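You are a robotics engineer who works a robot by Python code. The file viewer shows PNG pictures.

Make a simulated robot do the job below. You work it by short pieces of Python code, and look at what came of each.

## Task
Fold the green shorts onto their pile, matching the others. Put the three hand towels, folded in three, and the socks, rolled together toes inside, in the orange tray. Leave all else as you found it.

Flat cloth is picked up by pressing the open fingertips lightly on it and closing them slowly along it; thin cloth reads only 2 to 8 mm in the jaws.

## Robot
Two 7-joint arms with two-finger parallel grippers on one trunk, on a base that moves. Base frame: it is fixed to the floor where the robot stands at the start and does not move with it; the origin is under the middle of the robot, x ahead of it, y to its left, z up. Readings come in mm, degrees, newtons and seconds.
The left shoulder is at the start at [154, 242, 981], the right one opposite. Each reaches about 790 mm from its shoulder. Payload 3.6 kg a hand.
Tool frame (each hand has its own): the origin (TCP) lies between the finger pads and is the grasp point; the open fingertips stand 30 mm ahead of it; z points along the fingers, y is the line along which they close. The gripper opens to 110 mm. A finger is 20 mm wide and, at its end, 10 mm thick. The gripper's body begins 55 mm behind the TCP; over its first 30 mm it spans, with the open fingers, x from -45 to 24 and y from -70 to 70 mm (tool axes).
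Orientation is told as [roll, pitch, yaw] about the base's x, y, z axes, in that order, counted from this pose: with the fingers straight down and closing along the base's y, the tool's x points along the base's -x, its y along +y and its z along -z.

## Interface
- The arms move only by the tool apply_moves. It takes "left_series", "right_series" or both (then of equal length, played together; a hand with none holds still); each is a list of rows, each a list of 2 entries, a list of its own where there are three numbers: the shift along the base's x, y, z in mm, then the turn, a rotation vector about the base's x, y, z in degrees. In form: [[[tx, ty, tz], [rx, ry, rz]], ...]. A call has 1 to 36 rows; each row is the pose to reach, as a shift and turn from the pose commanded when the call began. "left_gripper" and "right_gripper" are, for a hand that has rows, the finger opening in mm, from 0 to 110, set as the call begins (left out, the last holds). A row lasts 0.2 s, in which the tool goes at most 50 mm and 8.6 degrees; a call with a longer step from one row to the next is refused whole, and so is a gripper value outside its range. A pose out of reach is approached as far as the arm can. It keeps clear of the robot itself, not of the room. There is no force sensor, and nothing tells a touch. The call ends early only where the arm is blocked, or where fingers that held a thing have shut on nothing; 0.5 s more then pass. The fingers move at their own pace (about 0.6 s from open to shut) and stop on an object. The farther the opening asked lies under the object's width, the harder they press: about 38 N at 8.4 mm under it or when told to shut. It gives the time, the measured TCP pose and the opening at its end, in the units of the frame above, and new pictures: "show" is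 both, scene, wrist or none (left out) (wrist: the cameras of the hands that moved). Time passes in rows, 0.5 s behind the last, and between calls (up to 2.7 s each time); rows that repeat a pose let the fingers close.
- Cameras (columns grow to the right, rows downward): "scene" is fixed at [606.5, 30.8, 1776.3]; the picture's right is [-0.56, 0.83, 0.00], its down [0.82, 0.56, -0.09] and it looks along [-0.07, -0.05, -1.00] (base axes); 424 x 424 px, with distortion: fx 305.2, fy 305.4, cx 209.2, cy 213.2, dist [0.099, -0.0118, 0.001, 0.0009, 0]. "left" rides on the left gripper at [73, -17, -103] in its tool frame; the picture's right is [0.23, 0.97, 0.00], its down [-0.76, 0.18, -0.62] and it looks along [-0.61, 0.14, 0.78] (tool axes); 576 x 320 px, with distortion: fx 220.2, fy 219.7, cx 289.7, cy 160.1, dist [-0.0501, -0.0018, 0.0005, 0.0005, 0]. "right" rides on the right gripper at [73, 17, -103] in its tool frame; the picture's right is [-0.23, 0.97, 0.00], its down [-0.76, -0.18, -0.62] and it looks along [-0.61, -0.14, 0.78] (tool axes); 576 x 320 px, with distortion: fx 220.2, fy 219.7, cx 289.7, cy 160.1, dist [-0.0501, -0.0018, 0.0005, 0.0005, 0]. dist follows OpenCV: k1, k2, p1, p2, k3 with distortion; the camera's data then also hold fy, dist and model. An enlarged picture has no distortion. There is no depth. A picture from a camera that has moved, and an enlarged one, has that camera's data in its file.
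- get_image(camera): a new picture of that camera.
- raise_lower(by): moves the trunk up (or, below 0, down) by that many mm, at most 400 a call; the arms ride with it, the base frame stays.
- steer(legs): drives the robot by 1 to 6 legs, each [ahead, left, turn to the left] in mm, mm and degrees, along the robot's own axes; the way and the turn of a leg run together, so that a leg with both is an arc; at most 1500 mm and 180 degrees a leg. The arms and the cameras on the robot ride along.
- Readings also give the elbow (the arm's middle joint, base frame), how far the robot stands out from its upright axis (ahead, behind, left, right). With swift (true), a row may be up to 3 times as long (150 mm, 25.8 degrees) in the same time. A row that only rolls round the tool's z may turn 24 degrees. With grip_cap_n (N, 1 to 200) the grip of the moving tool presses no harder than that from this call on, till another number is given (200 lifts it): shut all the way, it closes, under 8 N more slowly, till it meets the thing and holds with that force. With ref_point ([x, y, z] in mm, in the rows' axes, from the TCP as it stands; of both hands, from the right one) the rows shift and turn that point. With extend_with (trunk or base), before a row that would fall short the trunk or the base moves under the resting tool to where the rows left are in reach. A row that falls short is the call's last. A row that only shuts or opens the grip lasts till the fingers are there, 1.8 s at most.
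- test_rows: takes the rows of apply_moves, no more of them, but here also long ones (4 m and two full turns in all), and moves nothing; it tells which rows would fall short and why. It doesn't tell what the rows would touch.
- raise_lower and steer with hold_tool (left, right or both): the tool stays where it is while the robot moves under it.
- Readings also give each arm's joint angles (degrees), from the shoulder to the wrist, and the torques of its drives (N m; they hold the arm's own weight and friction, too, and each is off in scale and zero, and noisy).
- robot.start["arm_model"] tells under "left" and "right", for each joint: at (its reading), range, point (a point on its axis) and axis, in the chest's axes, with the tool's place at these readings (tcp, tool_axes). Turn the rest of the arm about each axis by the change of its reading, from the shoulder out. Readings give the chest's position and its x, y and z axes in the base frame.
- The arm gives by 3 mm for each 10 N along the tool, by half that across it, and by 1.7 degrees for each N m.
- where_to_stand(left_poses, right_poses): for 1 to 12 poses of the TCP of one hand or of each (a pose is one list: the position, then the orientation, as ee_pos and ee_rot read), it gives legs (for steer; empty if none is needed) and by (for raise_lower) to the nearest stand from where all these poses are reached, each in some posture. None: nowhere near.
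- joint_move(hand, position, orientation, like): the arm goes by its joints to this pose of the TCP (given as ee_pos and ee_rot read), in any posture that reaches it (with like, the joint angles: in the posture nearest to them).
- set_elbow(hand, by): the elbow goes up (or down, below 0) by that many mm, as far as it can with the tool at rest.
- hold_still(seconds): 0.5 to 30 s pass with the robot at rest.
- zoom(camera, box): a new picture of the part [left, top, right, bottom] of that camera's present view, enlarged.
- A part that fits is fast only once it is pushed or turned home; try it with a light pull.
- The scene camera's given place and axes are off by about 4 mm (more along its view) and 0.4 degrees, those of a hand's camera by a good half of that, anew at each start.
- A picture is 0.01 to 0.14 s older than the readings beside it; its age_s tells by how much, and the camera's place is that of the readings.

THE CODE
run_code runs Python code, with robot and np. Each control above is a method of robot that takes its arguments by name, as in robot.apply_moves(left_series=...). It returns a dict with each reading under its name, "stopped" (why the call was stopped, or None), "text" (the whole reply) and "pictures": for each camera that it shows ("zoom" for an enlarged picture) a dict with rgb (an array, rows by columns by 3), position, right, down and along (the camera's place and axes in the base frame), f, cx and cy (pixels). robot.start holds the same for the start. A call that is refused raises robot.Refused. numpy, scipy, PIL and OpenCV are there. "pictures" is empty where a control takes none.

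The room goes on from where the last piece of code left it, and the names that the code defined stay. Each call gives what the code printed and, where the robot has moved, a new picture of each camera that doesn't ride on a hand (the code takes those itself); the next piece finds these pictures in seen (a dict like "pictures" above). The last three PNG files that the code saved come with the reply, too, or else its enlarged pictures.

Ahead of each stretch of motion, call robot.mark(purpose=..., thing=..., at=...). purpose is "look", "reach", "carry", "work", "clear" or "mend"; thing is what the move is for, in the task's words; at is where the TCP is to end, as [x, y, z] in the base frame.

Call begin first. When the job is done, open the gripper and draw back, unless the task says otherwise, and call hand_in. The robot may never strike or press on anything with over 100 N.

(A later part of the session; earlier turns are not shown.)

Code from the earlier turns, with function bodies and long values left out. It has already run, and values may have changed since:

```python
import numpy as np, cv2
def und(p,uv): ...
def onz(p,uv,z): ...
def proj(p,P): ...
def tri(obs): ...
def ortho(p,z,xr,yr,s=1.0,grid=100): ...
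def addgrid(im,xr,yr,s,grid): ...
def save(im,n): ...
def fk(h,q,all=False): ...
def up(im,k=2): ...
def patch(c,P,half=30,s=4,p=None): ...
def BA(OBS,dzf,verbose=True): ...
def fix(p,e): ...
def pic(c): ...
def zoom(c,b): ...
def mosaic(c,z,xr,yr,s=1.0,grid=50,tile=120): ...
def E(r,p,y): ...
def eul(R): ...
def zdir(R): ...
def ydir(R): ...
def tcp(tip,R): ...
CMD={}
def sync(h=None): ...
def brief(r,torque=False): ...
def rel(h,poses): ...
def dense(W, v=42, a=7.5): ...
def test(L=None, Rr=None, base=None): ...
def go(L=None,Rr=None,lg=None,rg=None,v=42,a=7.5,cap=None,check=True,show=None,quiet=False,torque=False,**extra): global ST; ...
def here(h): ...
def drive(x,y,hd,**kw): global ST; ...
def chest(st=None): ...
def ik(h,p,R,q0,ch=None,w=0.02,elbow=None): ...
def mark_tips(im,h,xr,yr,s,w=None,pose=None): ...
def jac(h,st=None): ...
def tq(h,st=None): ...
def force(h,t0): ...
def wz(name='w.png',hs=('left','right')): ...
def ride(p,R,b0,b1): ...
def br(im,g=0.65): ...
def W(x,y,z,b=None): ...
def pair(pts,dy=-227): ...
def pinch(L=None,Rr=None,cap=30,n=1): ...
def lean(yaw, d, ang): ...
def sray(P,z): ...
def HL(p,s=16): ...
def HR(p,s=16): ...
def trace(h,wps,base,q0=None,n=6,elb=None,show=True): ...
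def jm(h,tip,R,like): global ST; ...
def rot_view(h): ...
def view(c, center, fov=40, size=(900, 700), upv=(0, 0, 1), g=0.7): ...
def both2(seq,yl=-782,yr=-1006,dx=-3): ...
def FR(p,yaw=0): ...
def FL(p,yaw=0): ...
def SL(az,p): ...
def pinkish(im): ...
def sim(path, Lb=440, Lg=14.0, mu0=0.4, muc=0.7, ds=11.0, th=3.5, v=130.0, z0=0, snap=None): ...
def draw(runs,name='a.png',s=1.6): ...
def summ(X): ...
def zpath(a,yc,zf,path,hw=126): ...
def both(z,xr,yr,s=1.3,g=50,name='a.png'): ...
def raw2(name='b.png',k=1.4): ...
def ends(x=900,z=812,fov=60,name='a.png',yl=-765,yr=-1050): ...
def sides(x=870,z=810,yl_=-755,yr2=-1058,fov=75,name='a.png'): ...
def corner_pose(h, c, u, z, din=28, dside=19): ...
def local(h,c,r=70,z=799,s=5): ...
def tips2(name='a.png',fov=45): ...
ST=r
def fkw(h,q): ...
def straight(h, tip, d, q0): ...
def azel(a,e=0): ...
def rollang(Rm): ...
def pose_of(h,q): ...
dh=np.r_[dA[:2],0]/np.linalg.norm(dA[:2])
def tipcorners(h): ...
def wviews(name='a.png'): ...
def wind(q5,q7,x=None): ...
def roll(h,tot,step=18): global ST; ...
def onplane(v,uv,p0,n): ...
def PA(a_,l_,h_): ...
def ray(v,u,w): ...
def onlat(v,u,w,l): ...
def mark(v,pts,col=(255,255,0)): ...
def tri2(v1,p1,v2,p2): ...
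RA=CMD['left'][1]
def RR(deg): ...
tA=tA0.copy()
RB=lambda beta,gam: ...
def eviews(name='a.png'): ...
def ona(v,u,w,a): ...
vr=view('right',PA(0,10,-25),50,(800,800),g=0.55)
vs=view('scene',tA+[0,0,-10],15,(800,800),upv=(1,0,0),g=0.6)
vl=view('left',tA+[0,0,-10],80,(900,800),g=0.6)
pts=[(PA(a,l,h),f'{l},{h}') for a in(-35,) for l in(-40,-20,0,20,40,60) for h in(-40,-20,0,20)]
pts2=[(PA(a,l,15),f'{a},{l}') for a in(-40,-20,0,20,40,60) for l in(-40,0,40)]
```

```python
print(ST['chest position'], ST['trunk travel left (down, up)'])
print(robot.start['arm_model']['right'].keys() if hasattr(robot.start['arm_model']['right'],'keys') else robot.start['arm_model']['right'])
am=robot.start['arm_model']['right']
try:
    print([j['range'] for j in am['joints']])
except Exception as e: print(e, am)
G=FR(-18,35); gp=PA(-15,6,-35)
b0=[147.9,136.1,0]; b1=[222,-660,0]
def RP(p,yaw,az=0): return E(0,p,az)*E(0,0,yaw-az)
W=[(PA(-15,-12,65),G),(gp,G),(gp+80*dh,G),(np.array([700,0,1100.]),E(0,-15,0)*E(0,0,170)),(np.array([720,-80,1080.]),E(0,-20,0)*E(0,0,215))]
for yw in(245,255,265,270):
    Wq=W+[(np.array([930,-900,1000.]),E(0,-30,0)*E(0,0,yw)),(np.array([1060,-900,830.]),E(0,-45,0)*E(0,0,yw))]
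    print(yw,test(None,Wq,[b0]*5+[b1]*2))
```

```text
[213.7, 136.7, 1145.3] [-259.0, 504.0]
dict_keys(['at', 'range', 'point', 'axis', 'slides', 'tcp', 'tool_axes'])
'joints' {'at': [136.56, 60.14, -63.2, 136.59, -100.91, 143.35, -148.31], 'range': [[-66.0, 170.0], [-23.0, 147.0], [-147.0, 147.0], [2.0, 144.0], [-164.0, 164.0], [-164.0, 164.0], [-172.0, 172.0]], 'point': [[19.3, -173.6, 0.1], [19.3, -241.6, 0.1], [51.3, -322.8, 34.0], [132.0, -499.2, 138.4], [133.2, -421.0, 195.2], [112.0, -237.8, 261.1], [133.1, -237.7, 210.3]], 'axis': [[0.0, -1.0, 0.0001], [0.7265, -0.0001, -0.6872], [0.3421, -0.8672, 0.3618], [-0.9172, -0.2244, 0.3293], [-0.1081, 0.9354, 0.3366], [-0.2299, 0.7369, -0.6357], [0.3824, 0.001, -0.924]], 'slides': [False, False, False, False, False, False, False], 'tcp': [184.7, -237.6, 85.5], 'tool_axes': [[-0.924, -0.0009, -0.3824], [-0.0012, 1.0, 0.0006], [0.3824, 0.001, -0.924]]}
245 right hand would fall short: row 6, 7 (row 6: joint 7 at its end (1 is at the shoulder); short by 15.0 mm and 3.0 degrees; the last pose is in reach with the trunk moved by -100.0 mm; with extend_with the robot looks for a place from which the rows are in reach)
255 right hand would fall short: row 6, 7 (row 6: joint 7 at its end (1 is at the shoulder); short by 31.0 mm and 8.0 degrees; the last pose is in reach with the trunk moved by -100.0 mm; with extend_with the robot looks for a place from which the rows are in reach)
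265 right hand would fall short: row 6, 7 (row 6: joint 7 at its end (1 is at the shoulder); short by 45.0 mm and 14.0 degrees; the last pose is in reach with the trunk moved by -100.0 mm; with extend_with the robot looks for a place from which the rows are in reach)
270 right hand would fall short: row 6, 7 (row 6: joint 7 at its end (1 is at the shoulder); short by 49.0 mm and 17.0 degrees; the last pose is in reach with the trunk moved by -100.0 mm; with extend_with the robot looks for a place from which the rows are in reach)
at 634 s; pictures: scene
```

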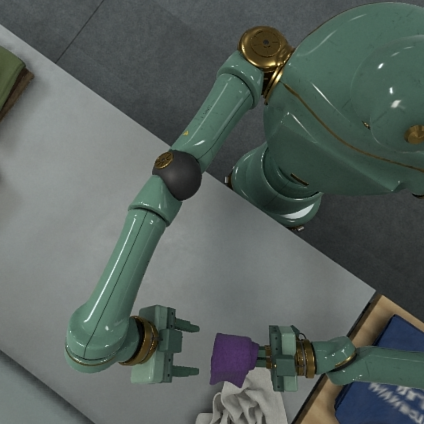

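```python
G2=E(0,-18,35)*E(0,0,-90); Gm=E(0,-22,35)
W=[(PA(-60,-25,85),E(0,-25,45)*E(0,0,60)),(PA(-35,-20,85),Gm),(PA(-15,-12,65),G2),(gp,G2),(gp+80*dh,G2),(np.array([720,0,1100.]),E(0,-18,10)*E(0,0,0)),(np.array([740,-100,1080.]),E(0,-20,0)*E(0,0,90))]
print(test(None,W))
for b1 in([222,-660,0],[222,-600,0]):
  for x,p in((1060,-45),(1060,-50),(1045,-45),(1045,-50),(1060,-55)):
    Wq=W+[(np.array([930,-880,1000.]),FR(-30,0)),(np.array([x,-880,835.]),FR(p,0))]
    print(b1,x,p,test(None,Wq,[b0]*7+[b1]*2)[:200])
print(robot.test_rows(left_series=[[(-dh*d).tolist(),[0,0,0]] for d in (20,40,60,80,100,130)])['text'])
```

```text
right hand would fall short: row 3, 4, 5, 6 (row 3: the arm is stretched; short by 15.0 mm and 136.0 degrees; another posture of the arm reaches the last pose; with extend_with the robot looks for a place from which the rows are in reach)
[222, -660, 0] 1060 -45 right hand would fall short: row 3, 4, 5, 6, 9 (row 3: the arm is stretched; short by 15.0 mm and 136.0 degrees; the last pose is in reach with the trunk moved by -100.0 mm; with extend_with the robot
[222, -660, 0] 1060 -50 right hand would fall short: row 3, 4, 5, 6, 9 (row 3: the arm is stretched; short by 15.0 mm and 136.0 degrees; the last pose is in reach with the trunk moved by -100.0 mm; with extend_with the robot
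[222, -660, 0] 1045 -45 right hand would fall short: row 3, 4, 5, 6 (row 3: the arm is stretched; short by 15.0 mm and 136.0 degrees; another posture of the arm reaches the last pose; with extend_with the robot looks for a p
[222, -660, 0] 1045 -50 right hand would fall short: row 3, 4, 5, 6 (row 3: the arm is stretched; short by 15.0 mm and 136.0 degrees; another posture of the arm reaches the last pose; with extend_with the robot looks for a p
[222, -660, 0] 1060 -55 right hand would fall short: row 3, 4, 5, 6 (row 3: the arm is stretched; short by 15.0 mm and 136.0 degrees; another posture of the arm reaches the last pose; with extend_with the robot looks for a p
[222, -600, 0] 1060 -45 right hand would fall short: row 3, 4, 5, 6, 9 (row 3: the arm is stretched; short by 15.0 mm and 136.0 degrees; the last pose is in reach with the trunk moved by -100.0 mm; with extend_with the robot
[222, -600, 0] 1060 -50 right hand would fall short: row 3, 4, 5, 6, 9 (row 3: the arm is stretched; short by 15.0 mm and 136.0 degrees; the last pose is in reach with the trunk moved by -100.0 mm; with extend_with the robot
[222, -600, 0] 1045 -45 right hand would fall short: row 3, 4, 5, 6 (row 3: the arm is stretched; short by 15.0 mm and 136.0 degrees; another posture of the arm reaches the last pose; with extend_with the robot looks for a p
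[222, -600, 0] 1045 -50 right hand would fall short: row 3, 4, 5, 6 (row 3: the arm is stretched; short by 15.0 mm and 136.0 degrees; another posture of the arm reaches the last pose; with extend_with the robot looks for a p
[222, -600, 0] 1060 -55 right hand would fall short: row 3, 4, 5, 6 (row 3: the arm is stretched; short by 15.0 mm and 136.0 degrees; another posture of the arm reaches the last pose; with extend_with the robot looks for a p
every row is in reach
at 634 s; pictures: scene
```

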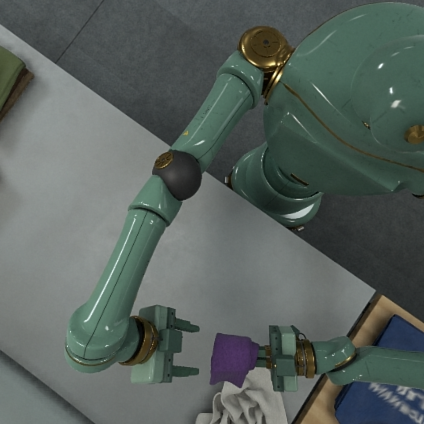

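```python
_rel0=rel
def rel(h,ps):
    rows=_rel0(h,ps); prev=np.zeros(3); out=[]
    for t,r in rows:
        r=np.array(r,float); n=np.linalg.norm(r)
        if n>1e-6:
            c=[r,r*(n-360)/n]; r=min(c,key=lambda v:np.linalg.norm(v-prev))
        prev=r; out.append([t,r.tolist()])
    return out
print(test(None,W))
for p in(-18,-22,-26):
    G2=E(0,p,35)*E(0,0,-90)
    print(p,test(None,[W[0],W[1],(PA(-15,-12,65),G2),(gp,G2),(gp+80*dh,G2)]))
```

```text
every row is in reach
-18 every row is in reach
-22 every row is in reach
-26 every row is in reach
at 634 s; pictures: scene
```

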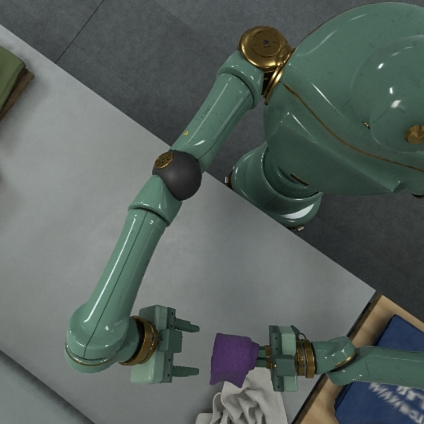

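```python
G2=E(0,-16,35)*E(0,0,-90)
gp=PA(-16,4,-33)
robot.mark(purpose='reach',thing='socks',at=list(map(float,tcp(gp,G2))))
Wq=[(PA(-60,-22,85),E(0,-24,45)*E(0,0,60)),(PA(-35,-16,85),E(0,-20,35)),(PA(-16,-6,52),G2)]
print(test(None,Wq+[(gp,G2)]))
go(None,Wq,rg=82,v=40,a=8.4)
save(np.hstack([view('right',PA(-10,0,0),70,(900,800),upv=tuple(dh),g=0.55)['rgb'],view('left',tA+[0,0,0],70,(700,800),g=0.6)['rgb']]),'a.png')
```

```text
every row is in reach
t 639.9 stopped None base [147.9, 136.1, 0.0]
  left tip [ 775.8  190.2 1084.5] [-46.8, -83.0, -7.9] w 4.1 q [116, 44, -118, 103, -79, -16, -171] 
  right tip [ 779.3  173.8 1135.3] [15.9, 0.1, -55.1] w 82.2 q [124, -7, -93, 35, 141, -109, 134]
at 640 s; pictures: scene, a.png
```

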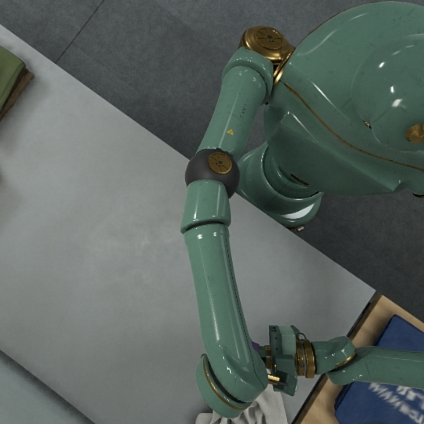

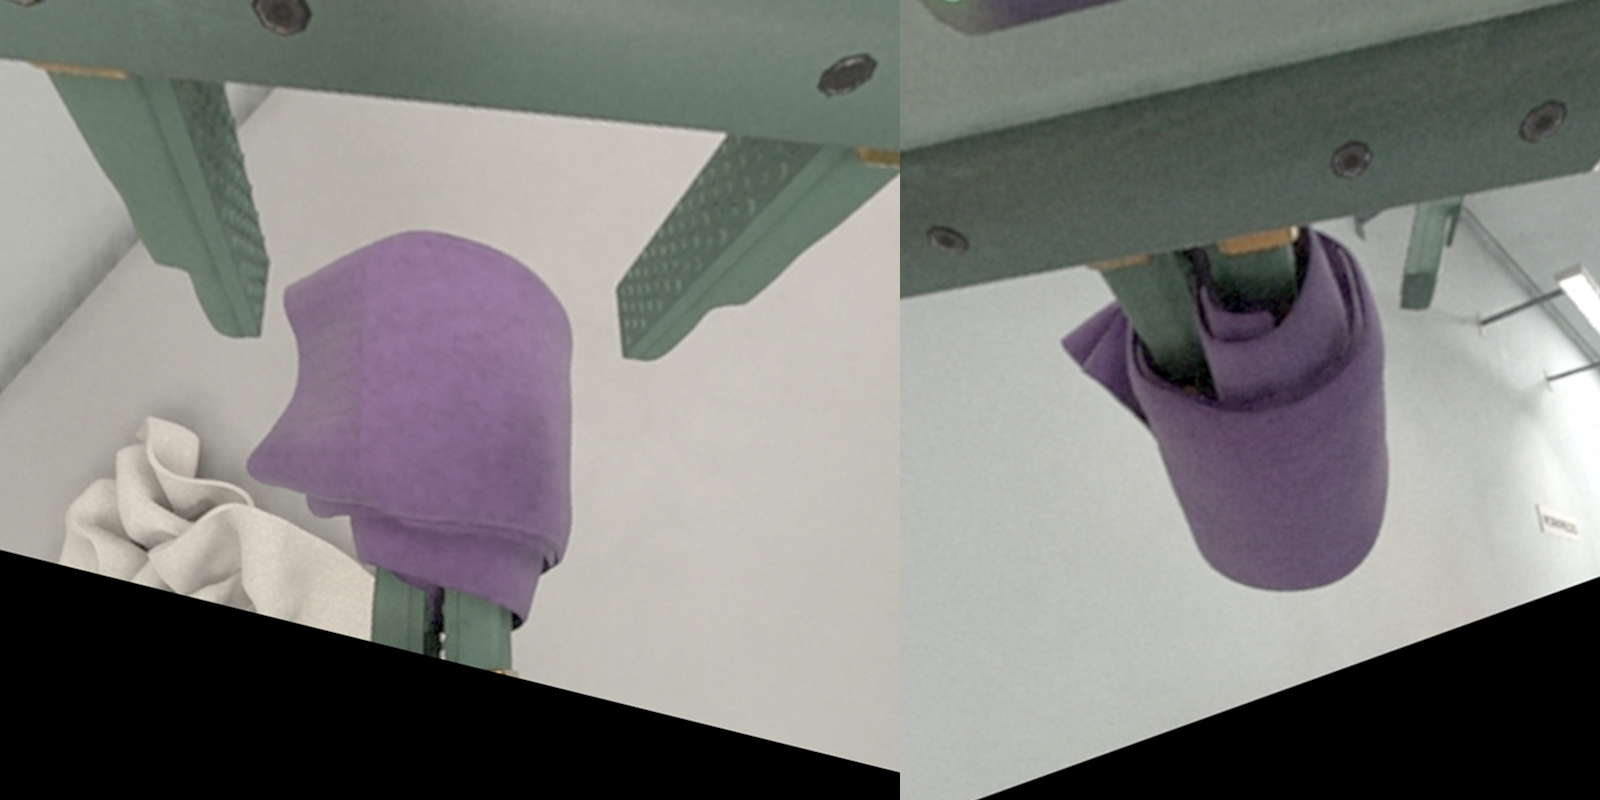

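```python
vr=view('right',PA(-10,0,0),70,(900,800),upv=tuple(dh),g=0.55)
pts=[(PA(a,0,10),f'{a}') for a in(60,70,80,85)]+[(PA(a,l,15),f'{a},{l}') for a in(-26,-6) for l in(-40,0,38,48)]
save(mark(vr,pts),'a.png')
```

```text
at 640 s; pictures: a.png
```

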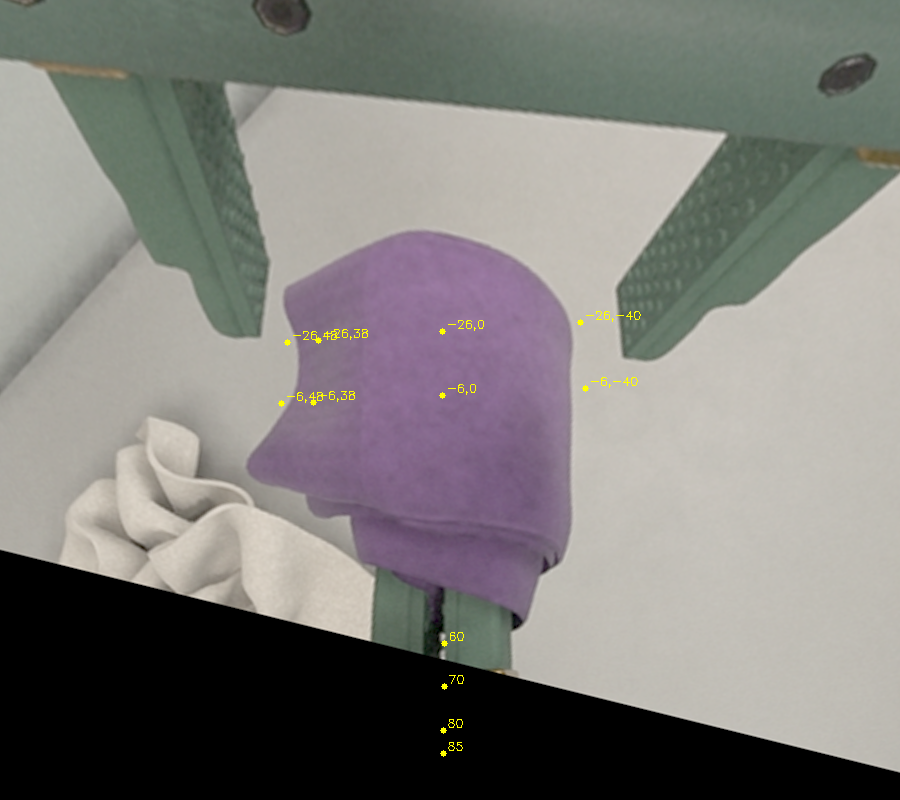

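```python
gp=PA(-19,5,-33)
robot.mark(purpose='reach',thing='socks',at=list(map(float,tcp(gp,G2))))
go(None,[(PA(-19,-3,22),G2),(PA(-19,-1,-3),G2),(gp,G2)],v=12)
def gviews(name='a.png'):
    save(np.hstack([view('right',PA(0,0,0),80,(900,800),upv=tuple(dh),g=0.55)['rgb'],view('left',tA+[0,0,-10],70,(700,800),g=0.6)['rgb']]),name)
gviews('a.png')
```

```text
t 642.1 stopped None base [147.9, 136.1, 0.0]
  left tip [ 775.7  190.3 1084.5] [-46.9, -83.0, -7.9] w 4.1 q [116, 44, -118, 103, -79, -16, -171] 
  right tip [ 790.7  178.3 1050.1] [16.0, 0.0, -54.9] w 82.2 q [116, -4, -95, 45, 131, -97, 134]
at 642 s; pictures: scene, a.png
```

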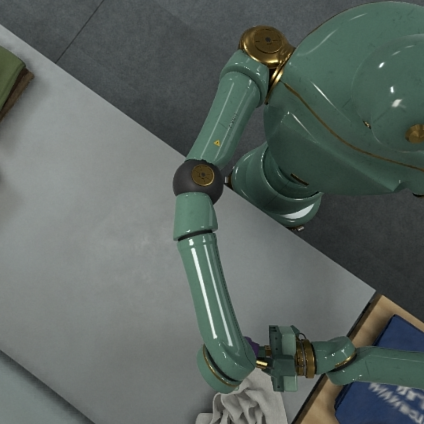

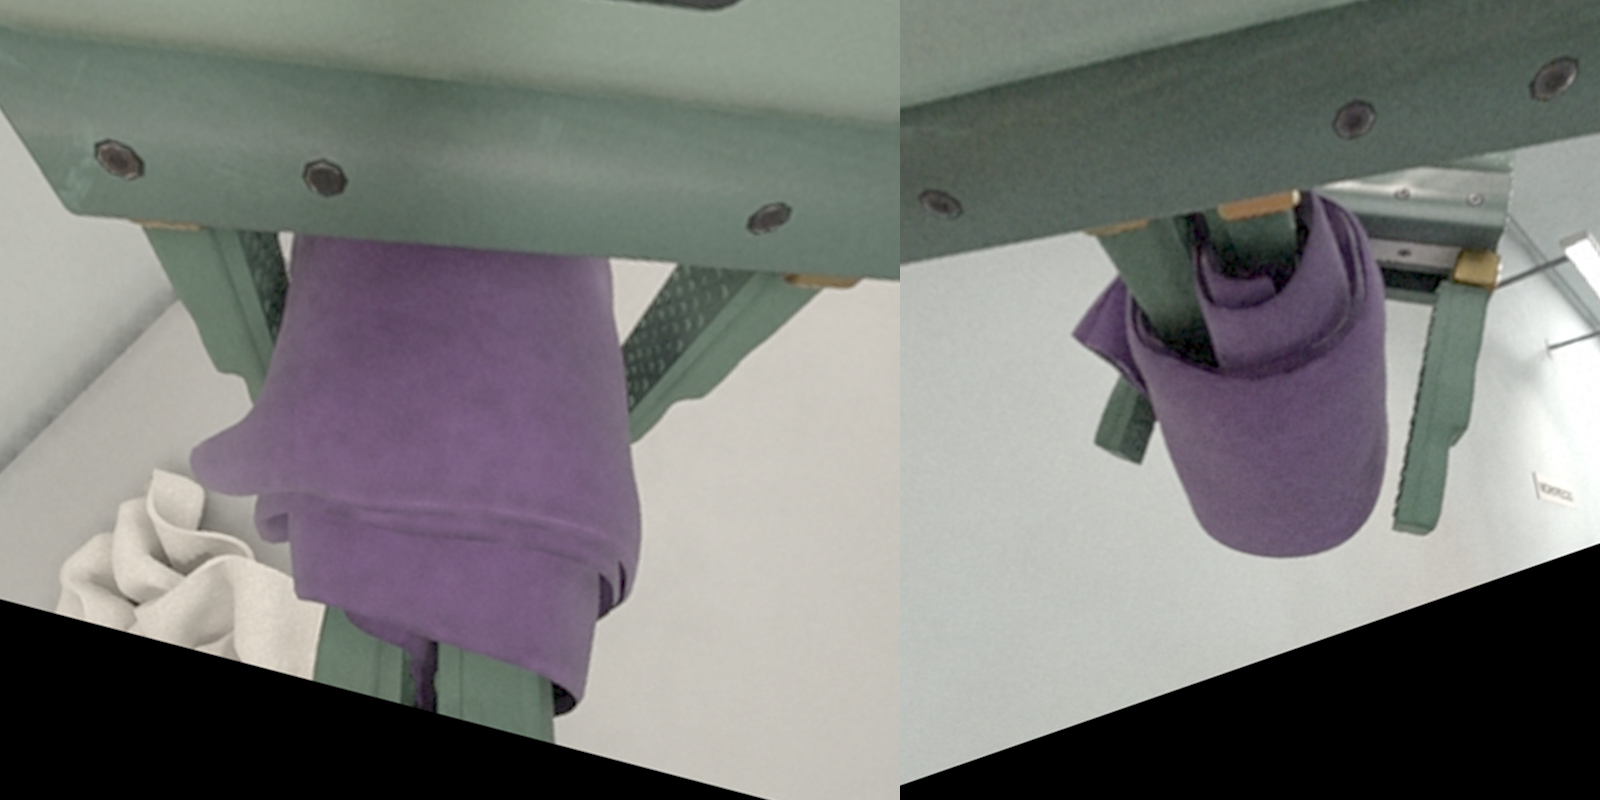

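```python
gp=PA(-19,7,-33)
go(None,[(gp,G2)],rg=0,cap=7,check=False)
gviews('a.png')
```

```text
t 642.8 stopped None base [147.9, 136.1, 0.0]
  left tip [ 775.7  190.1 1084.5] [-46.8, -83.0, -8.0] w 4.1 q [116, 44, -118, 103, -79, -16, -171] 
  right tip [ 792.5  178.1 1049.7] [15.8, 0.1, -54.9] w 73.2 q [116, -4, -95, 43, 131, -98, 133]
at 644 s; pictures: scene, a.png
```

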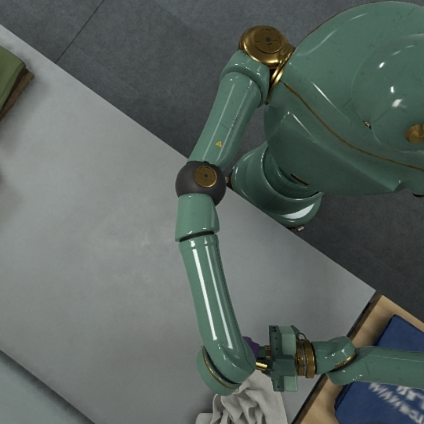

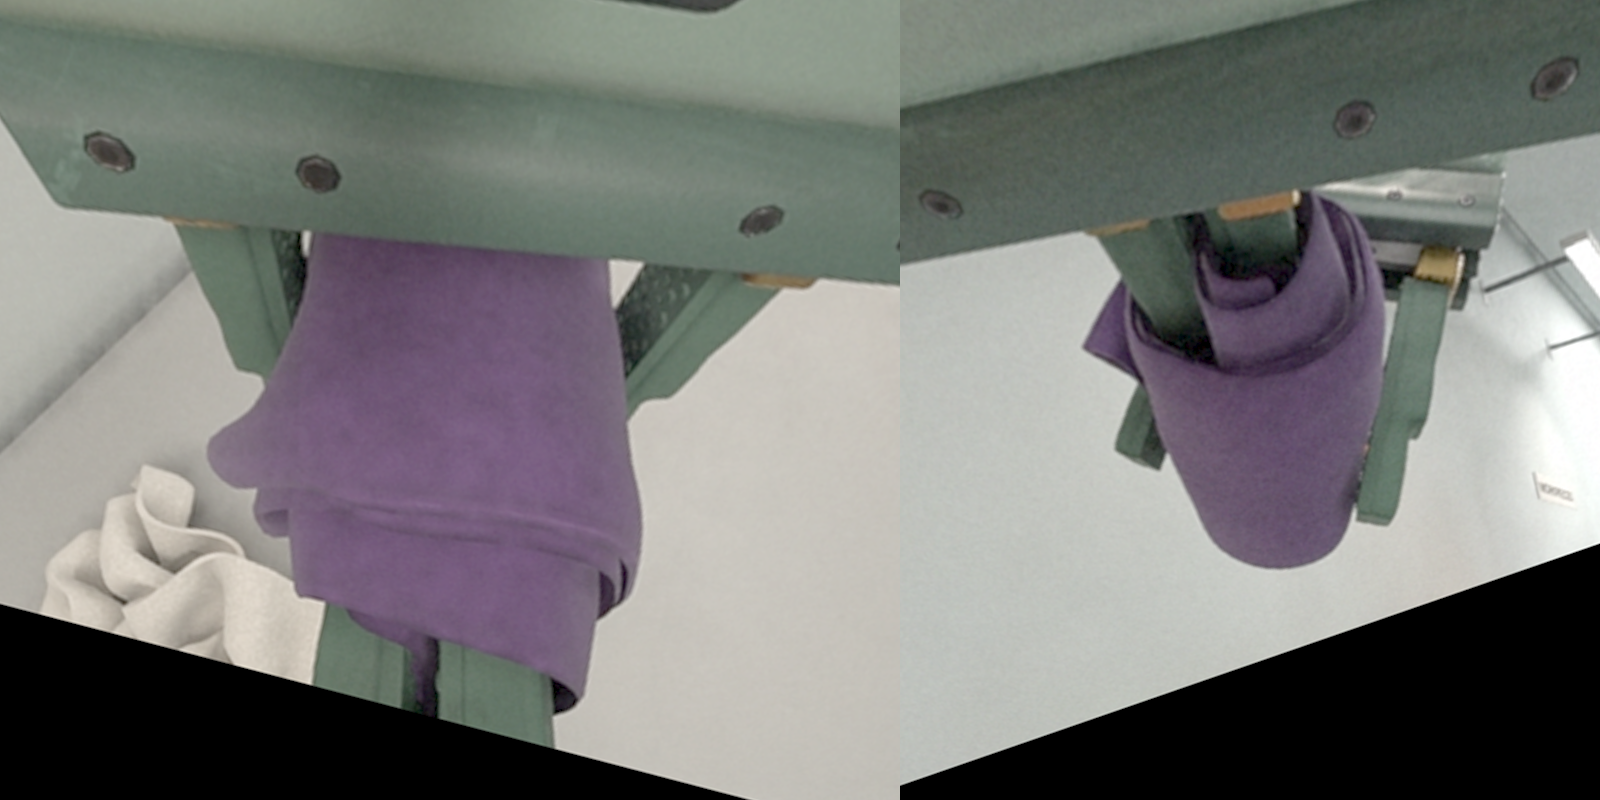

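```python
r=robot.hold_still(seconds=1.5); ST=r; brief(r)
gviews('a.png')
```

```text
t 647.8 stopped None base [147.9, 136.1, 0.0]
  left tip [ 773.7  188.7 1083.7] [-46.0, -82.9, -9.1] w 4.1 q [116, 44, -118, 103, -79, -16, -170] 
  right tip [ 792.8  179.2 1049.8] [15.7, 0.3, -55.1] w 47.0 q [116, -5, -95, 42, 131, -98, 133]
at 648 s; pictures: scene, a.png
```

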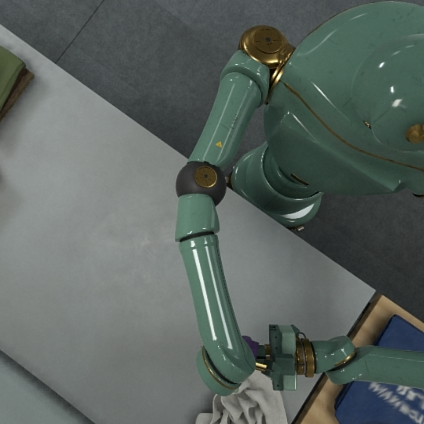

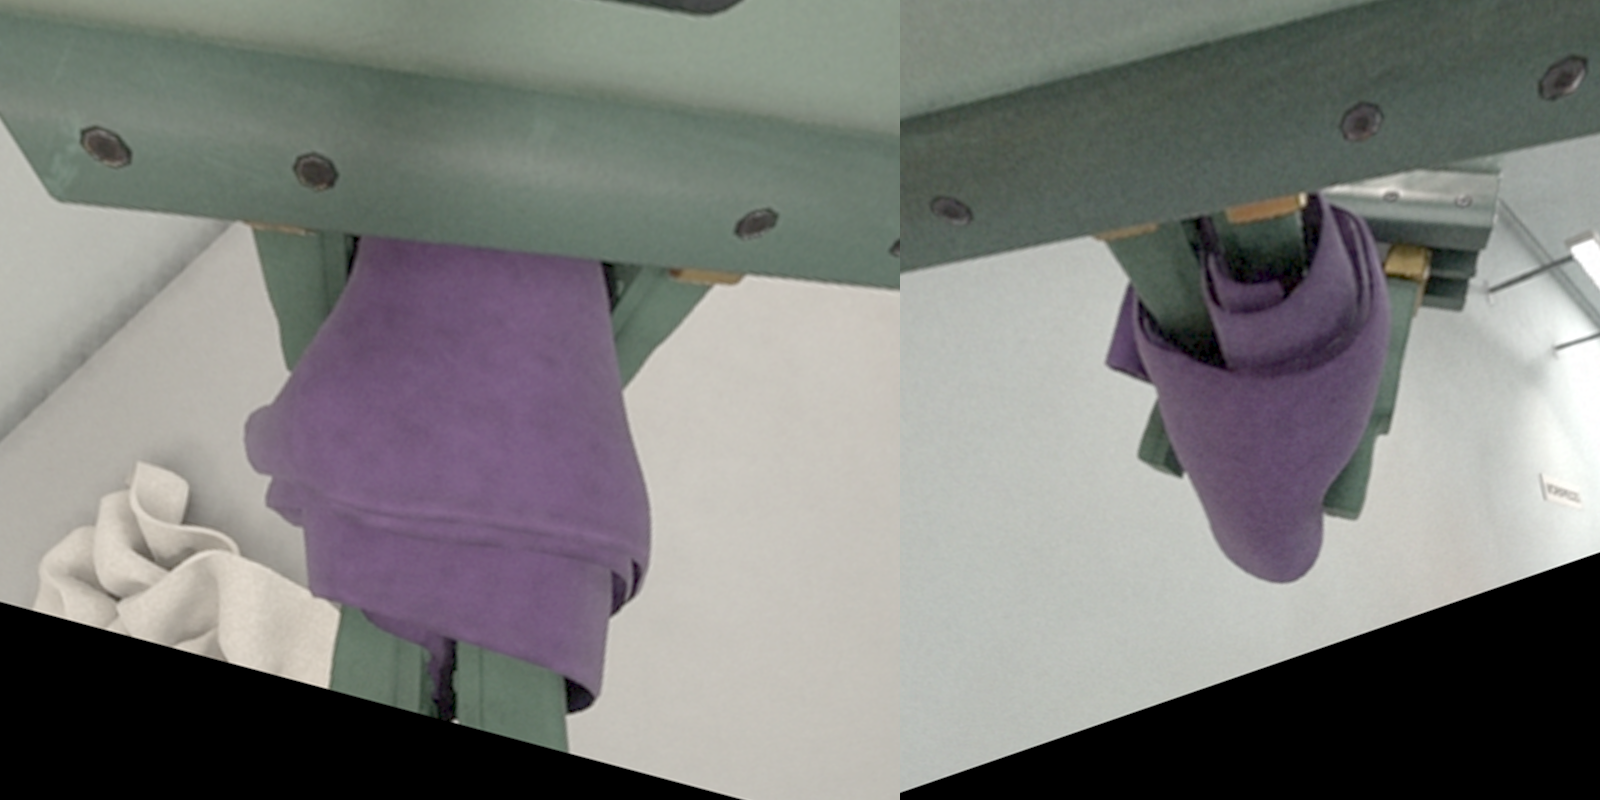

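```python
print(ST['time'],ST['left_width'],ST['right_width'])
RA2=CMD['left'][1]
robot.mark(purpose='clear',thing='socks',at=list(map(float,tcp(tA-90*dh,RA2))))
gp=PA(-19,10,-33)
go([(tA,RA2),(tA,RA2),(tA-3*dh,RA2),(tA-22*dh,RA2)],[(gp,G2)]*4,lg=10,v=5)
gviews('a.png')
```

```text
647.8 4.1 47.0
t 650.3 stopped None base [147.9, 136.1, 0.0]
  left tip [ 763.6  208.3 1084.3] [-49.3, -83.2, -5.4] w 9.7 q [116, 48, -118, 106, -81, -16, -170] 
  right tip [ 794.3  180.7 1050.2] [15.9, 0.3, -55.1] w 29.3 q [116, -5, -94, 42, 131, -98, 132]
at 651 s; pictures: scene, a.png
```

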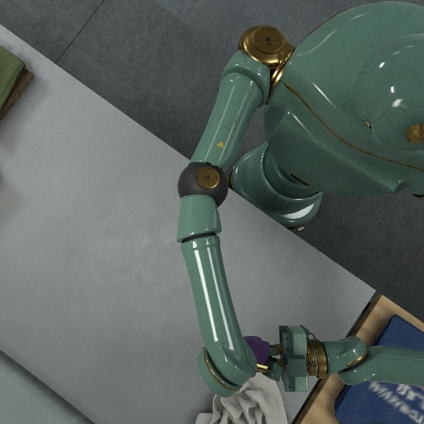

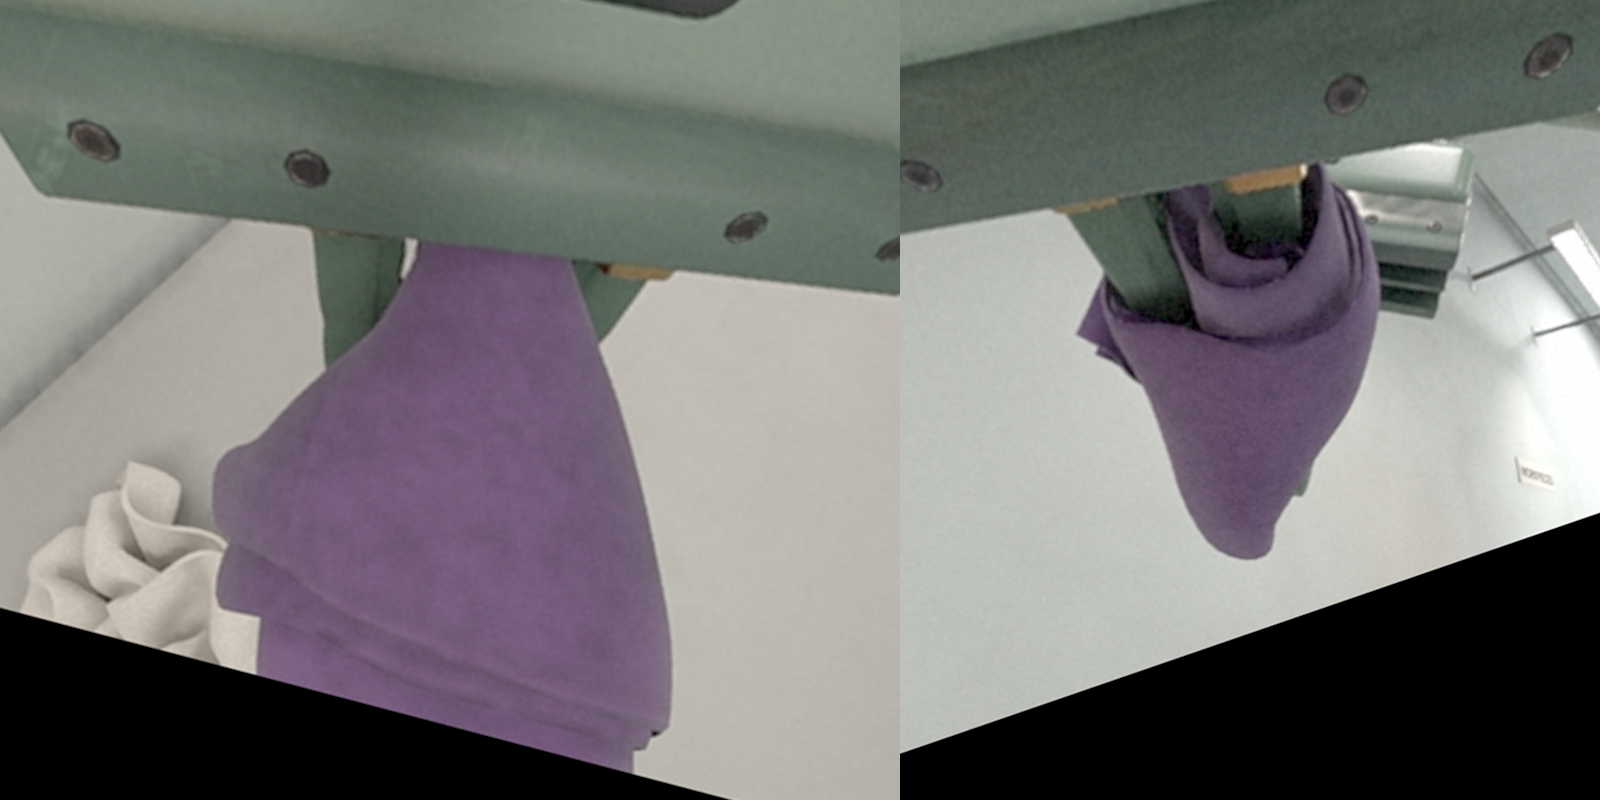

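```python
tA1=here('left')[0]
r1=pic('right'); r2=pic('left')
save(np.vstack([cv2.resize(br(r1['rgb'],0.55),None,fx=2,fy=2,interpolation=cv2.INTER_CUBIC),cv2.resize(br(r2['rgb'],0.55),None,fx=2,fy=2,interpolation=cv2.INTER_CUBIC)]),'a.png')
save(view('scene',PA(20,0,0),15,(800,800),upv=(1,0,0),g=0.6)['rgb'],'b.png')
print(ST['left_joint torques'],ST['right_joint torques'])
```

```text
[13.87, -1.48, 7.33, -1.0, -0.01, -0.97, -0.09] [26.64, 1.99, 3.71, -1.26, -0.08, 0.12, 0.02]
at 651 s; pictures: a.png, b.png
```

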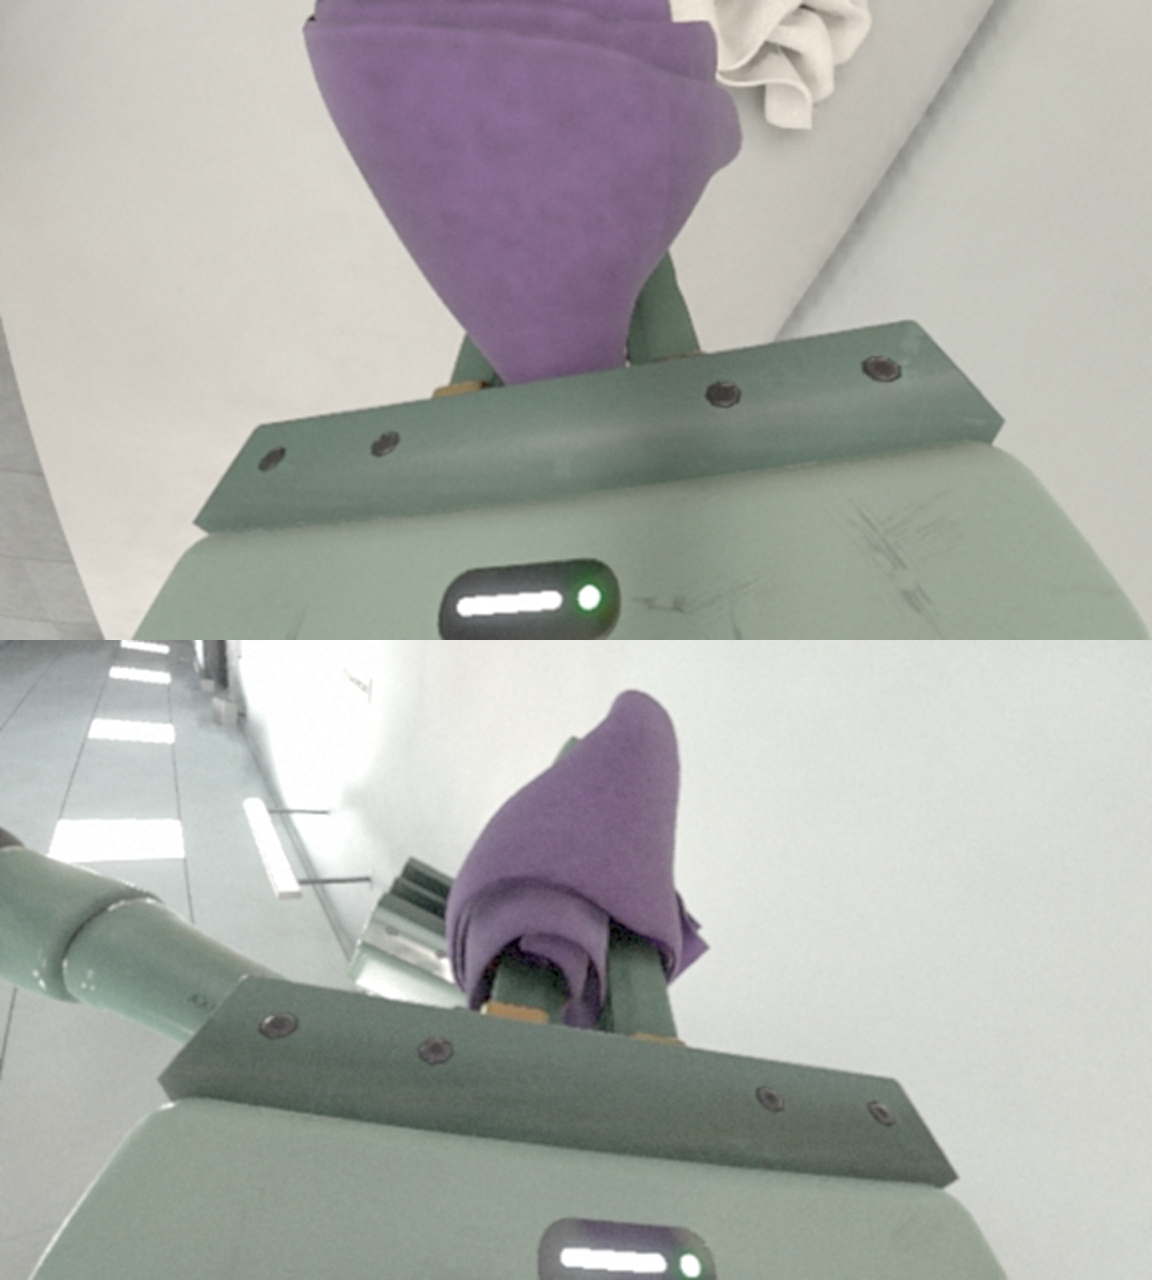

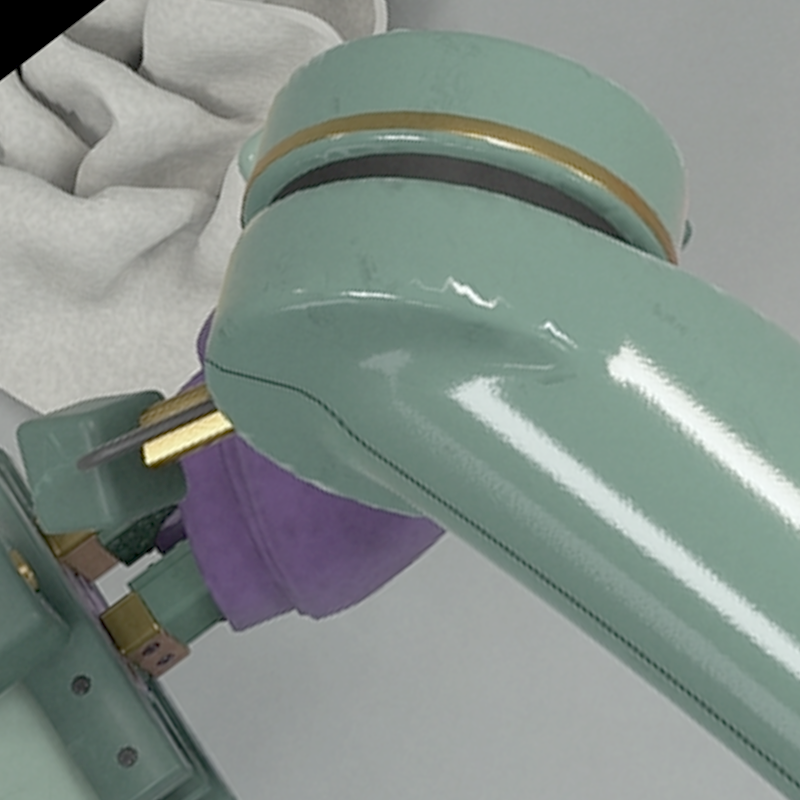

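```python
r=robot.get_image(camera='right'); print({k:v for k,v in r.items() if k not in('pictures','text')}); print(r['text'][:300])
if 'right_width' not in r:
    r=robot.hold_still(seconds=0.5); ST=r; brief(r)
gviews('a.png')
```

```text
{'stopped': None, 'taken': ''}
taken
t 651.2 stopped None base [147.9, 136.1, 0.0]
  left tip [ 763.6  208.2 1084.3] [-49.2, -83.2, -5.4] w 9.7 q [116, 48, -118, 106, -82, -16, -170] 
  right tip [ 794.5  180.3 1049.9] [15.8, 0.0, -55.1] w 15.5 q [116, -6, -95, 41, 131, -98, 132]
at 652 s; pictures: scene, a.png
```

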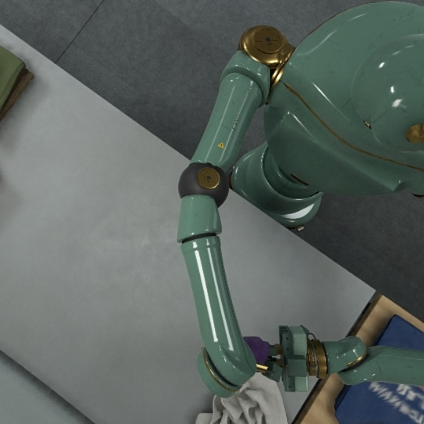

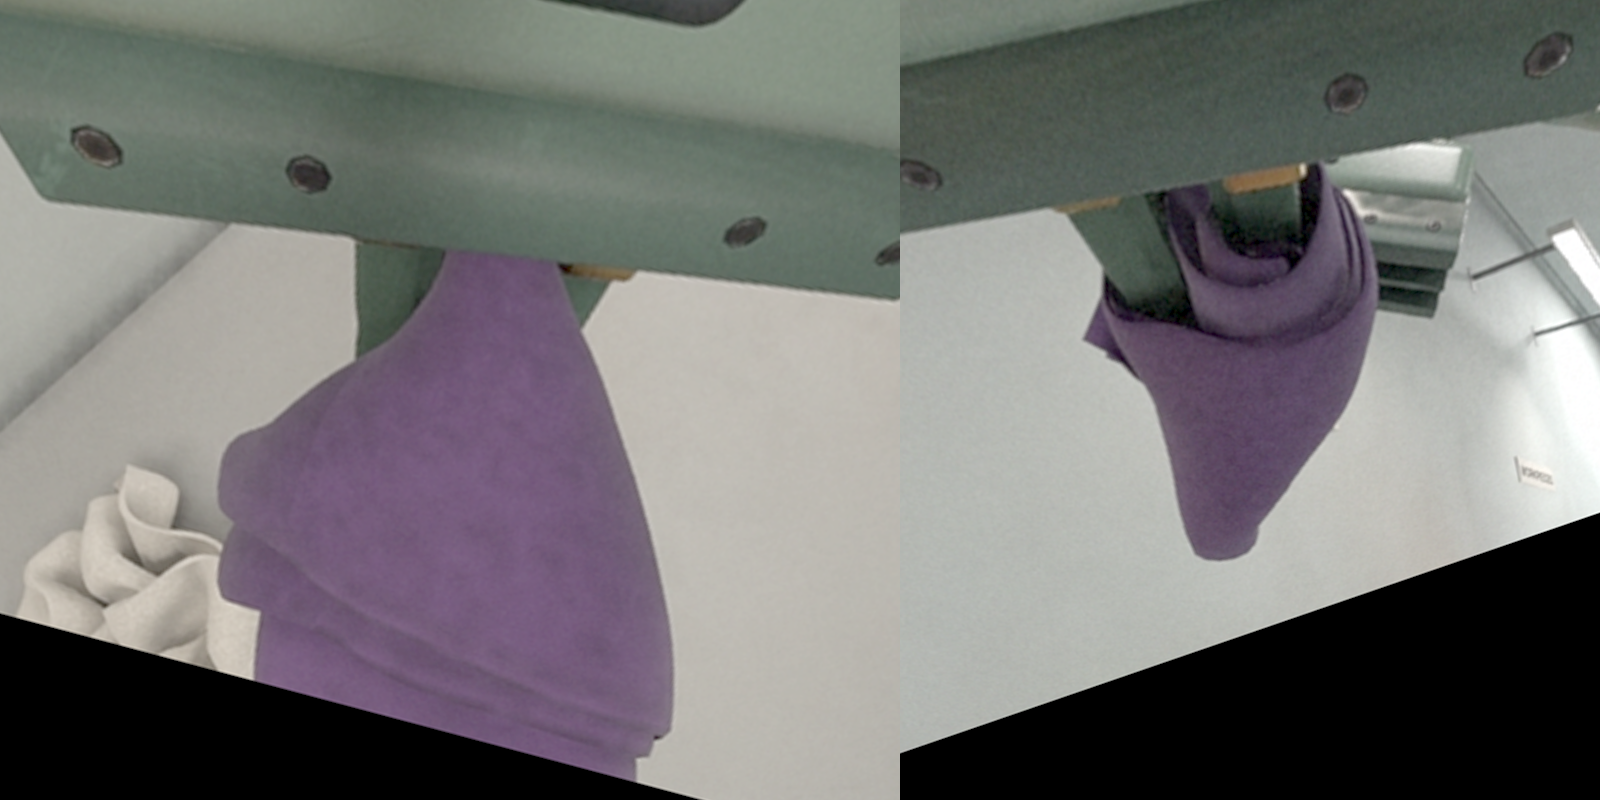

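```python
gp2=PA(-2,10,-31)
robot.mark(purpose='mend',thing='socks',at=list(map(float,tcp(gp2,G2))))
go(None,[(gp,G2),(gp,G2),(gp2,G2)],rg=66,cap=12,v=6)
gviews('b.png')
go(None,[(gp2,G2)],rg=0,cap=12,check=False)
gviews('a.png')
```

```text
t 653.9 stopped None base [147.9, 136.1, 0.0]
  left tip [ 763.6  208.1 1084.3] [-49.2, -83.2, -5.5] w 9.8 q [116, 48, -118, 106, -81, -16, -170] 
  right tip [ 785.4  194.1 1052.1] [15.7, 0.0, -55.1] w 65.8 q [116, -7, -94, 42, 131, -98, 135] 
t 659.6 stopped None base [147.9, 136.1, 0.0]
  left tip [ 763.5  210.7 1084.7] [-49.2, -83.3, -5.2] w 8.4 q [116, 48, -118, 106, -82, -16, -170] 
  right tip [ 785.9  192.4 1051.9] [15.7, -0.1, -55.0] w 24.1 q [116, -7, -94, 42, 131, -98, 134]
at 660 s; pictures: scene, b.png, a.png
```

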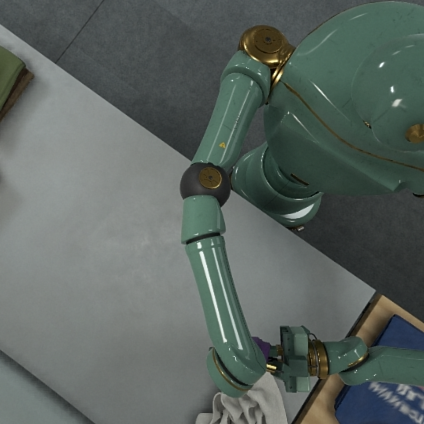

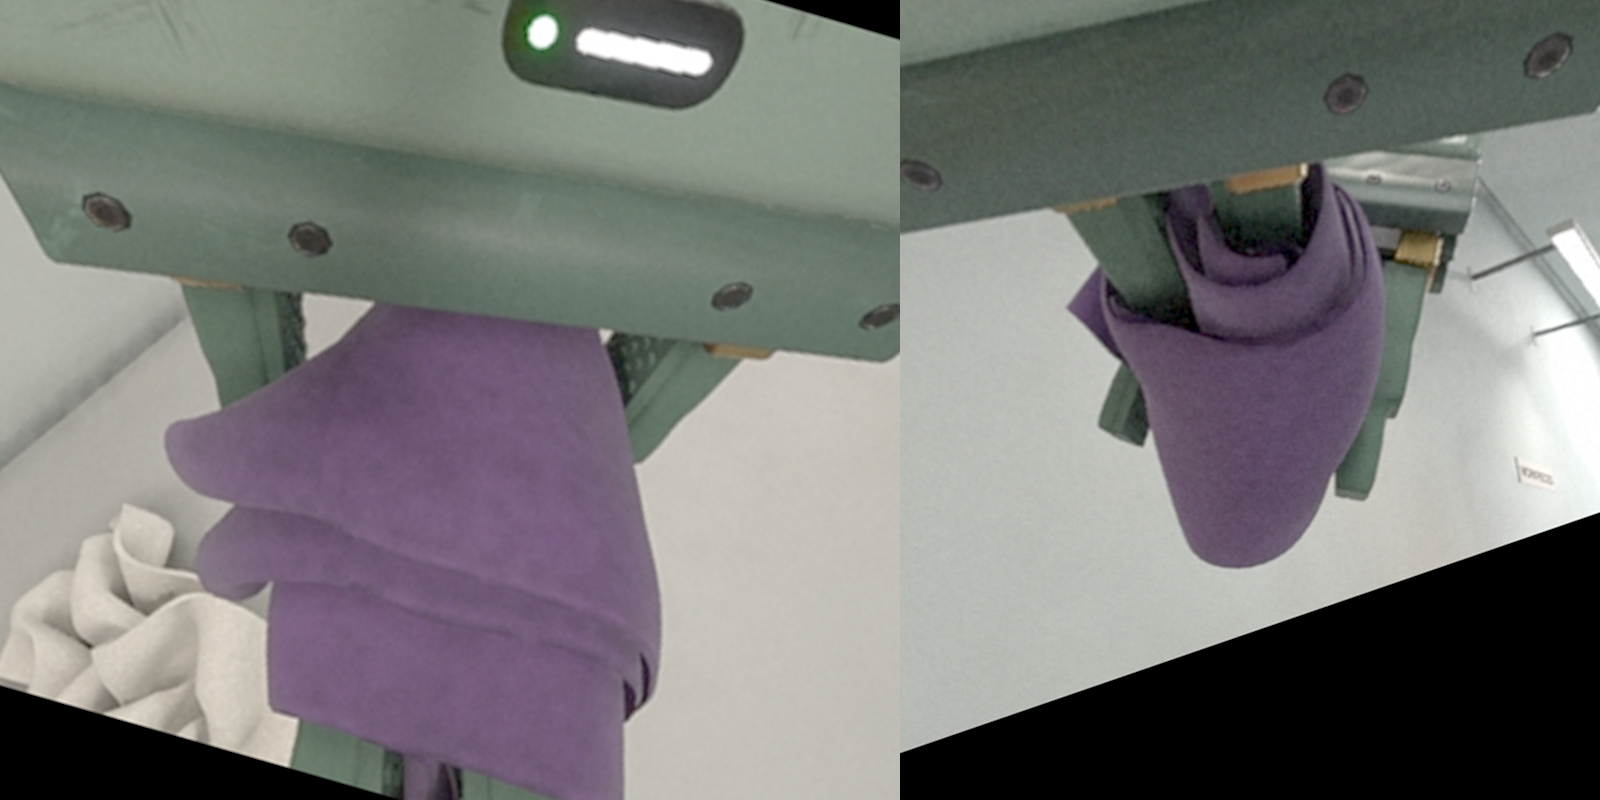

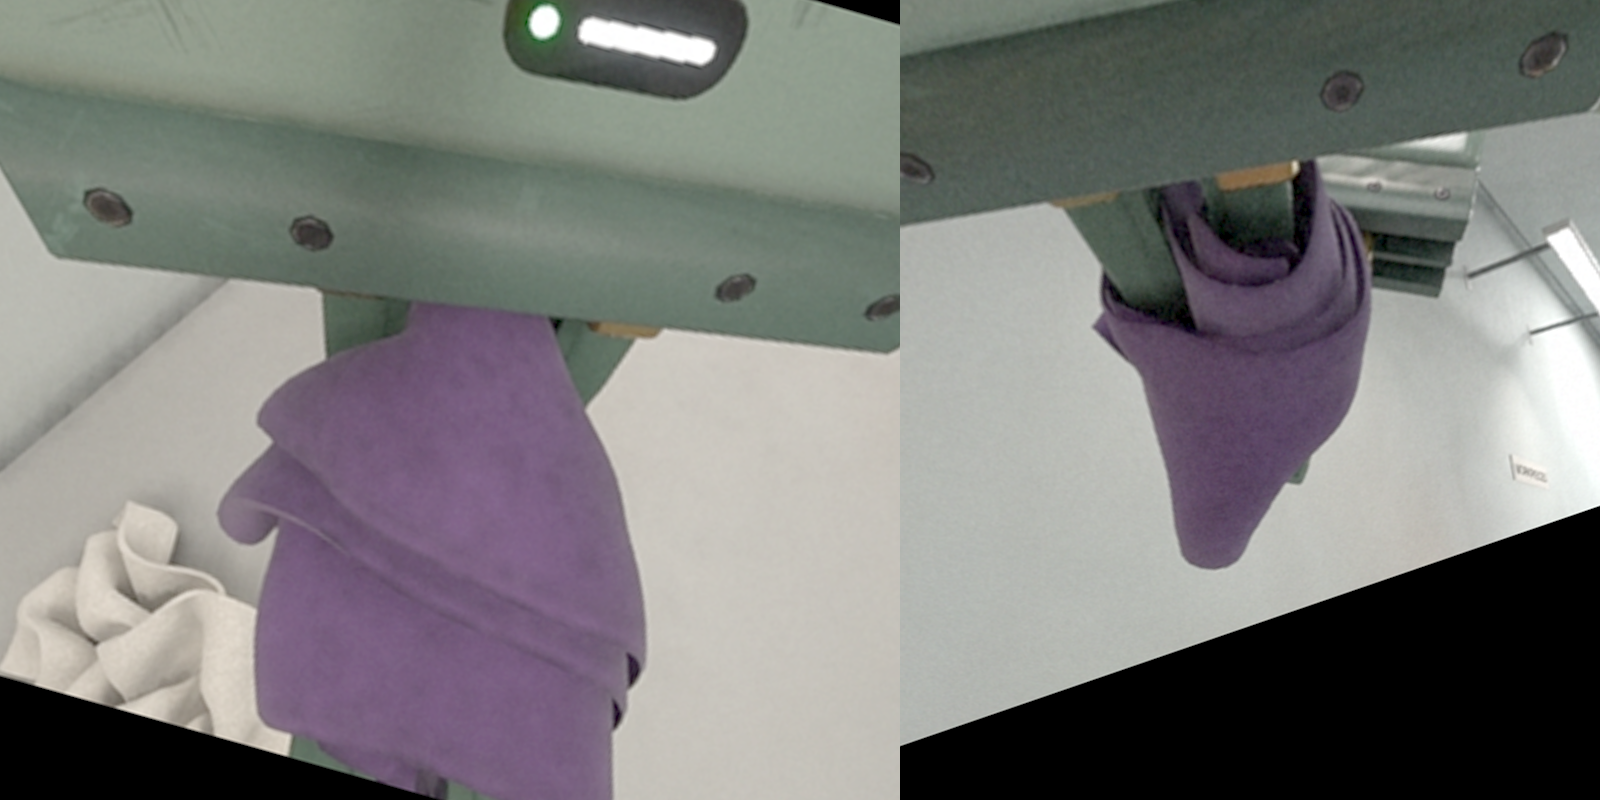

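```python
robot.mark(purpose='clear',thing='socks',at=list(map(float,tcp(tA-110*dh,RA2))))
go([(tA-42*dh,RA2)],None,v=3.5)
gviews('a.png')
save(view('scene',PA(30,0,0),15,(800,800),upv=(1,0,0),g=0.6)['rgb'],'b.png')
```

```text
t 661.3 stopped None base [147.9, 136.1, 0.0]
  left tip [ 752.8  225.  1084.3] [-50.0, -83.2, -4.5] w 9.2 q [119, 51, -122, 109, -84, -18, -166] 
  right tip [ 783.6  195.7 1051.6] [15.8, 0.2, -54.8] w 15.0 q [116, -6, -94, 43, 131, -98, 135]
at 661 s; pictures: scene, a.png, b.png
```

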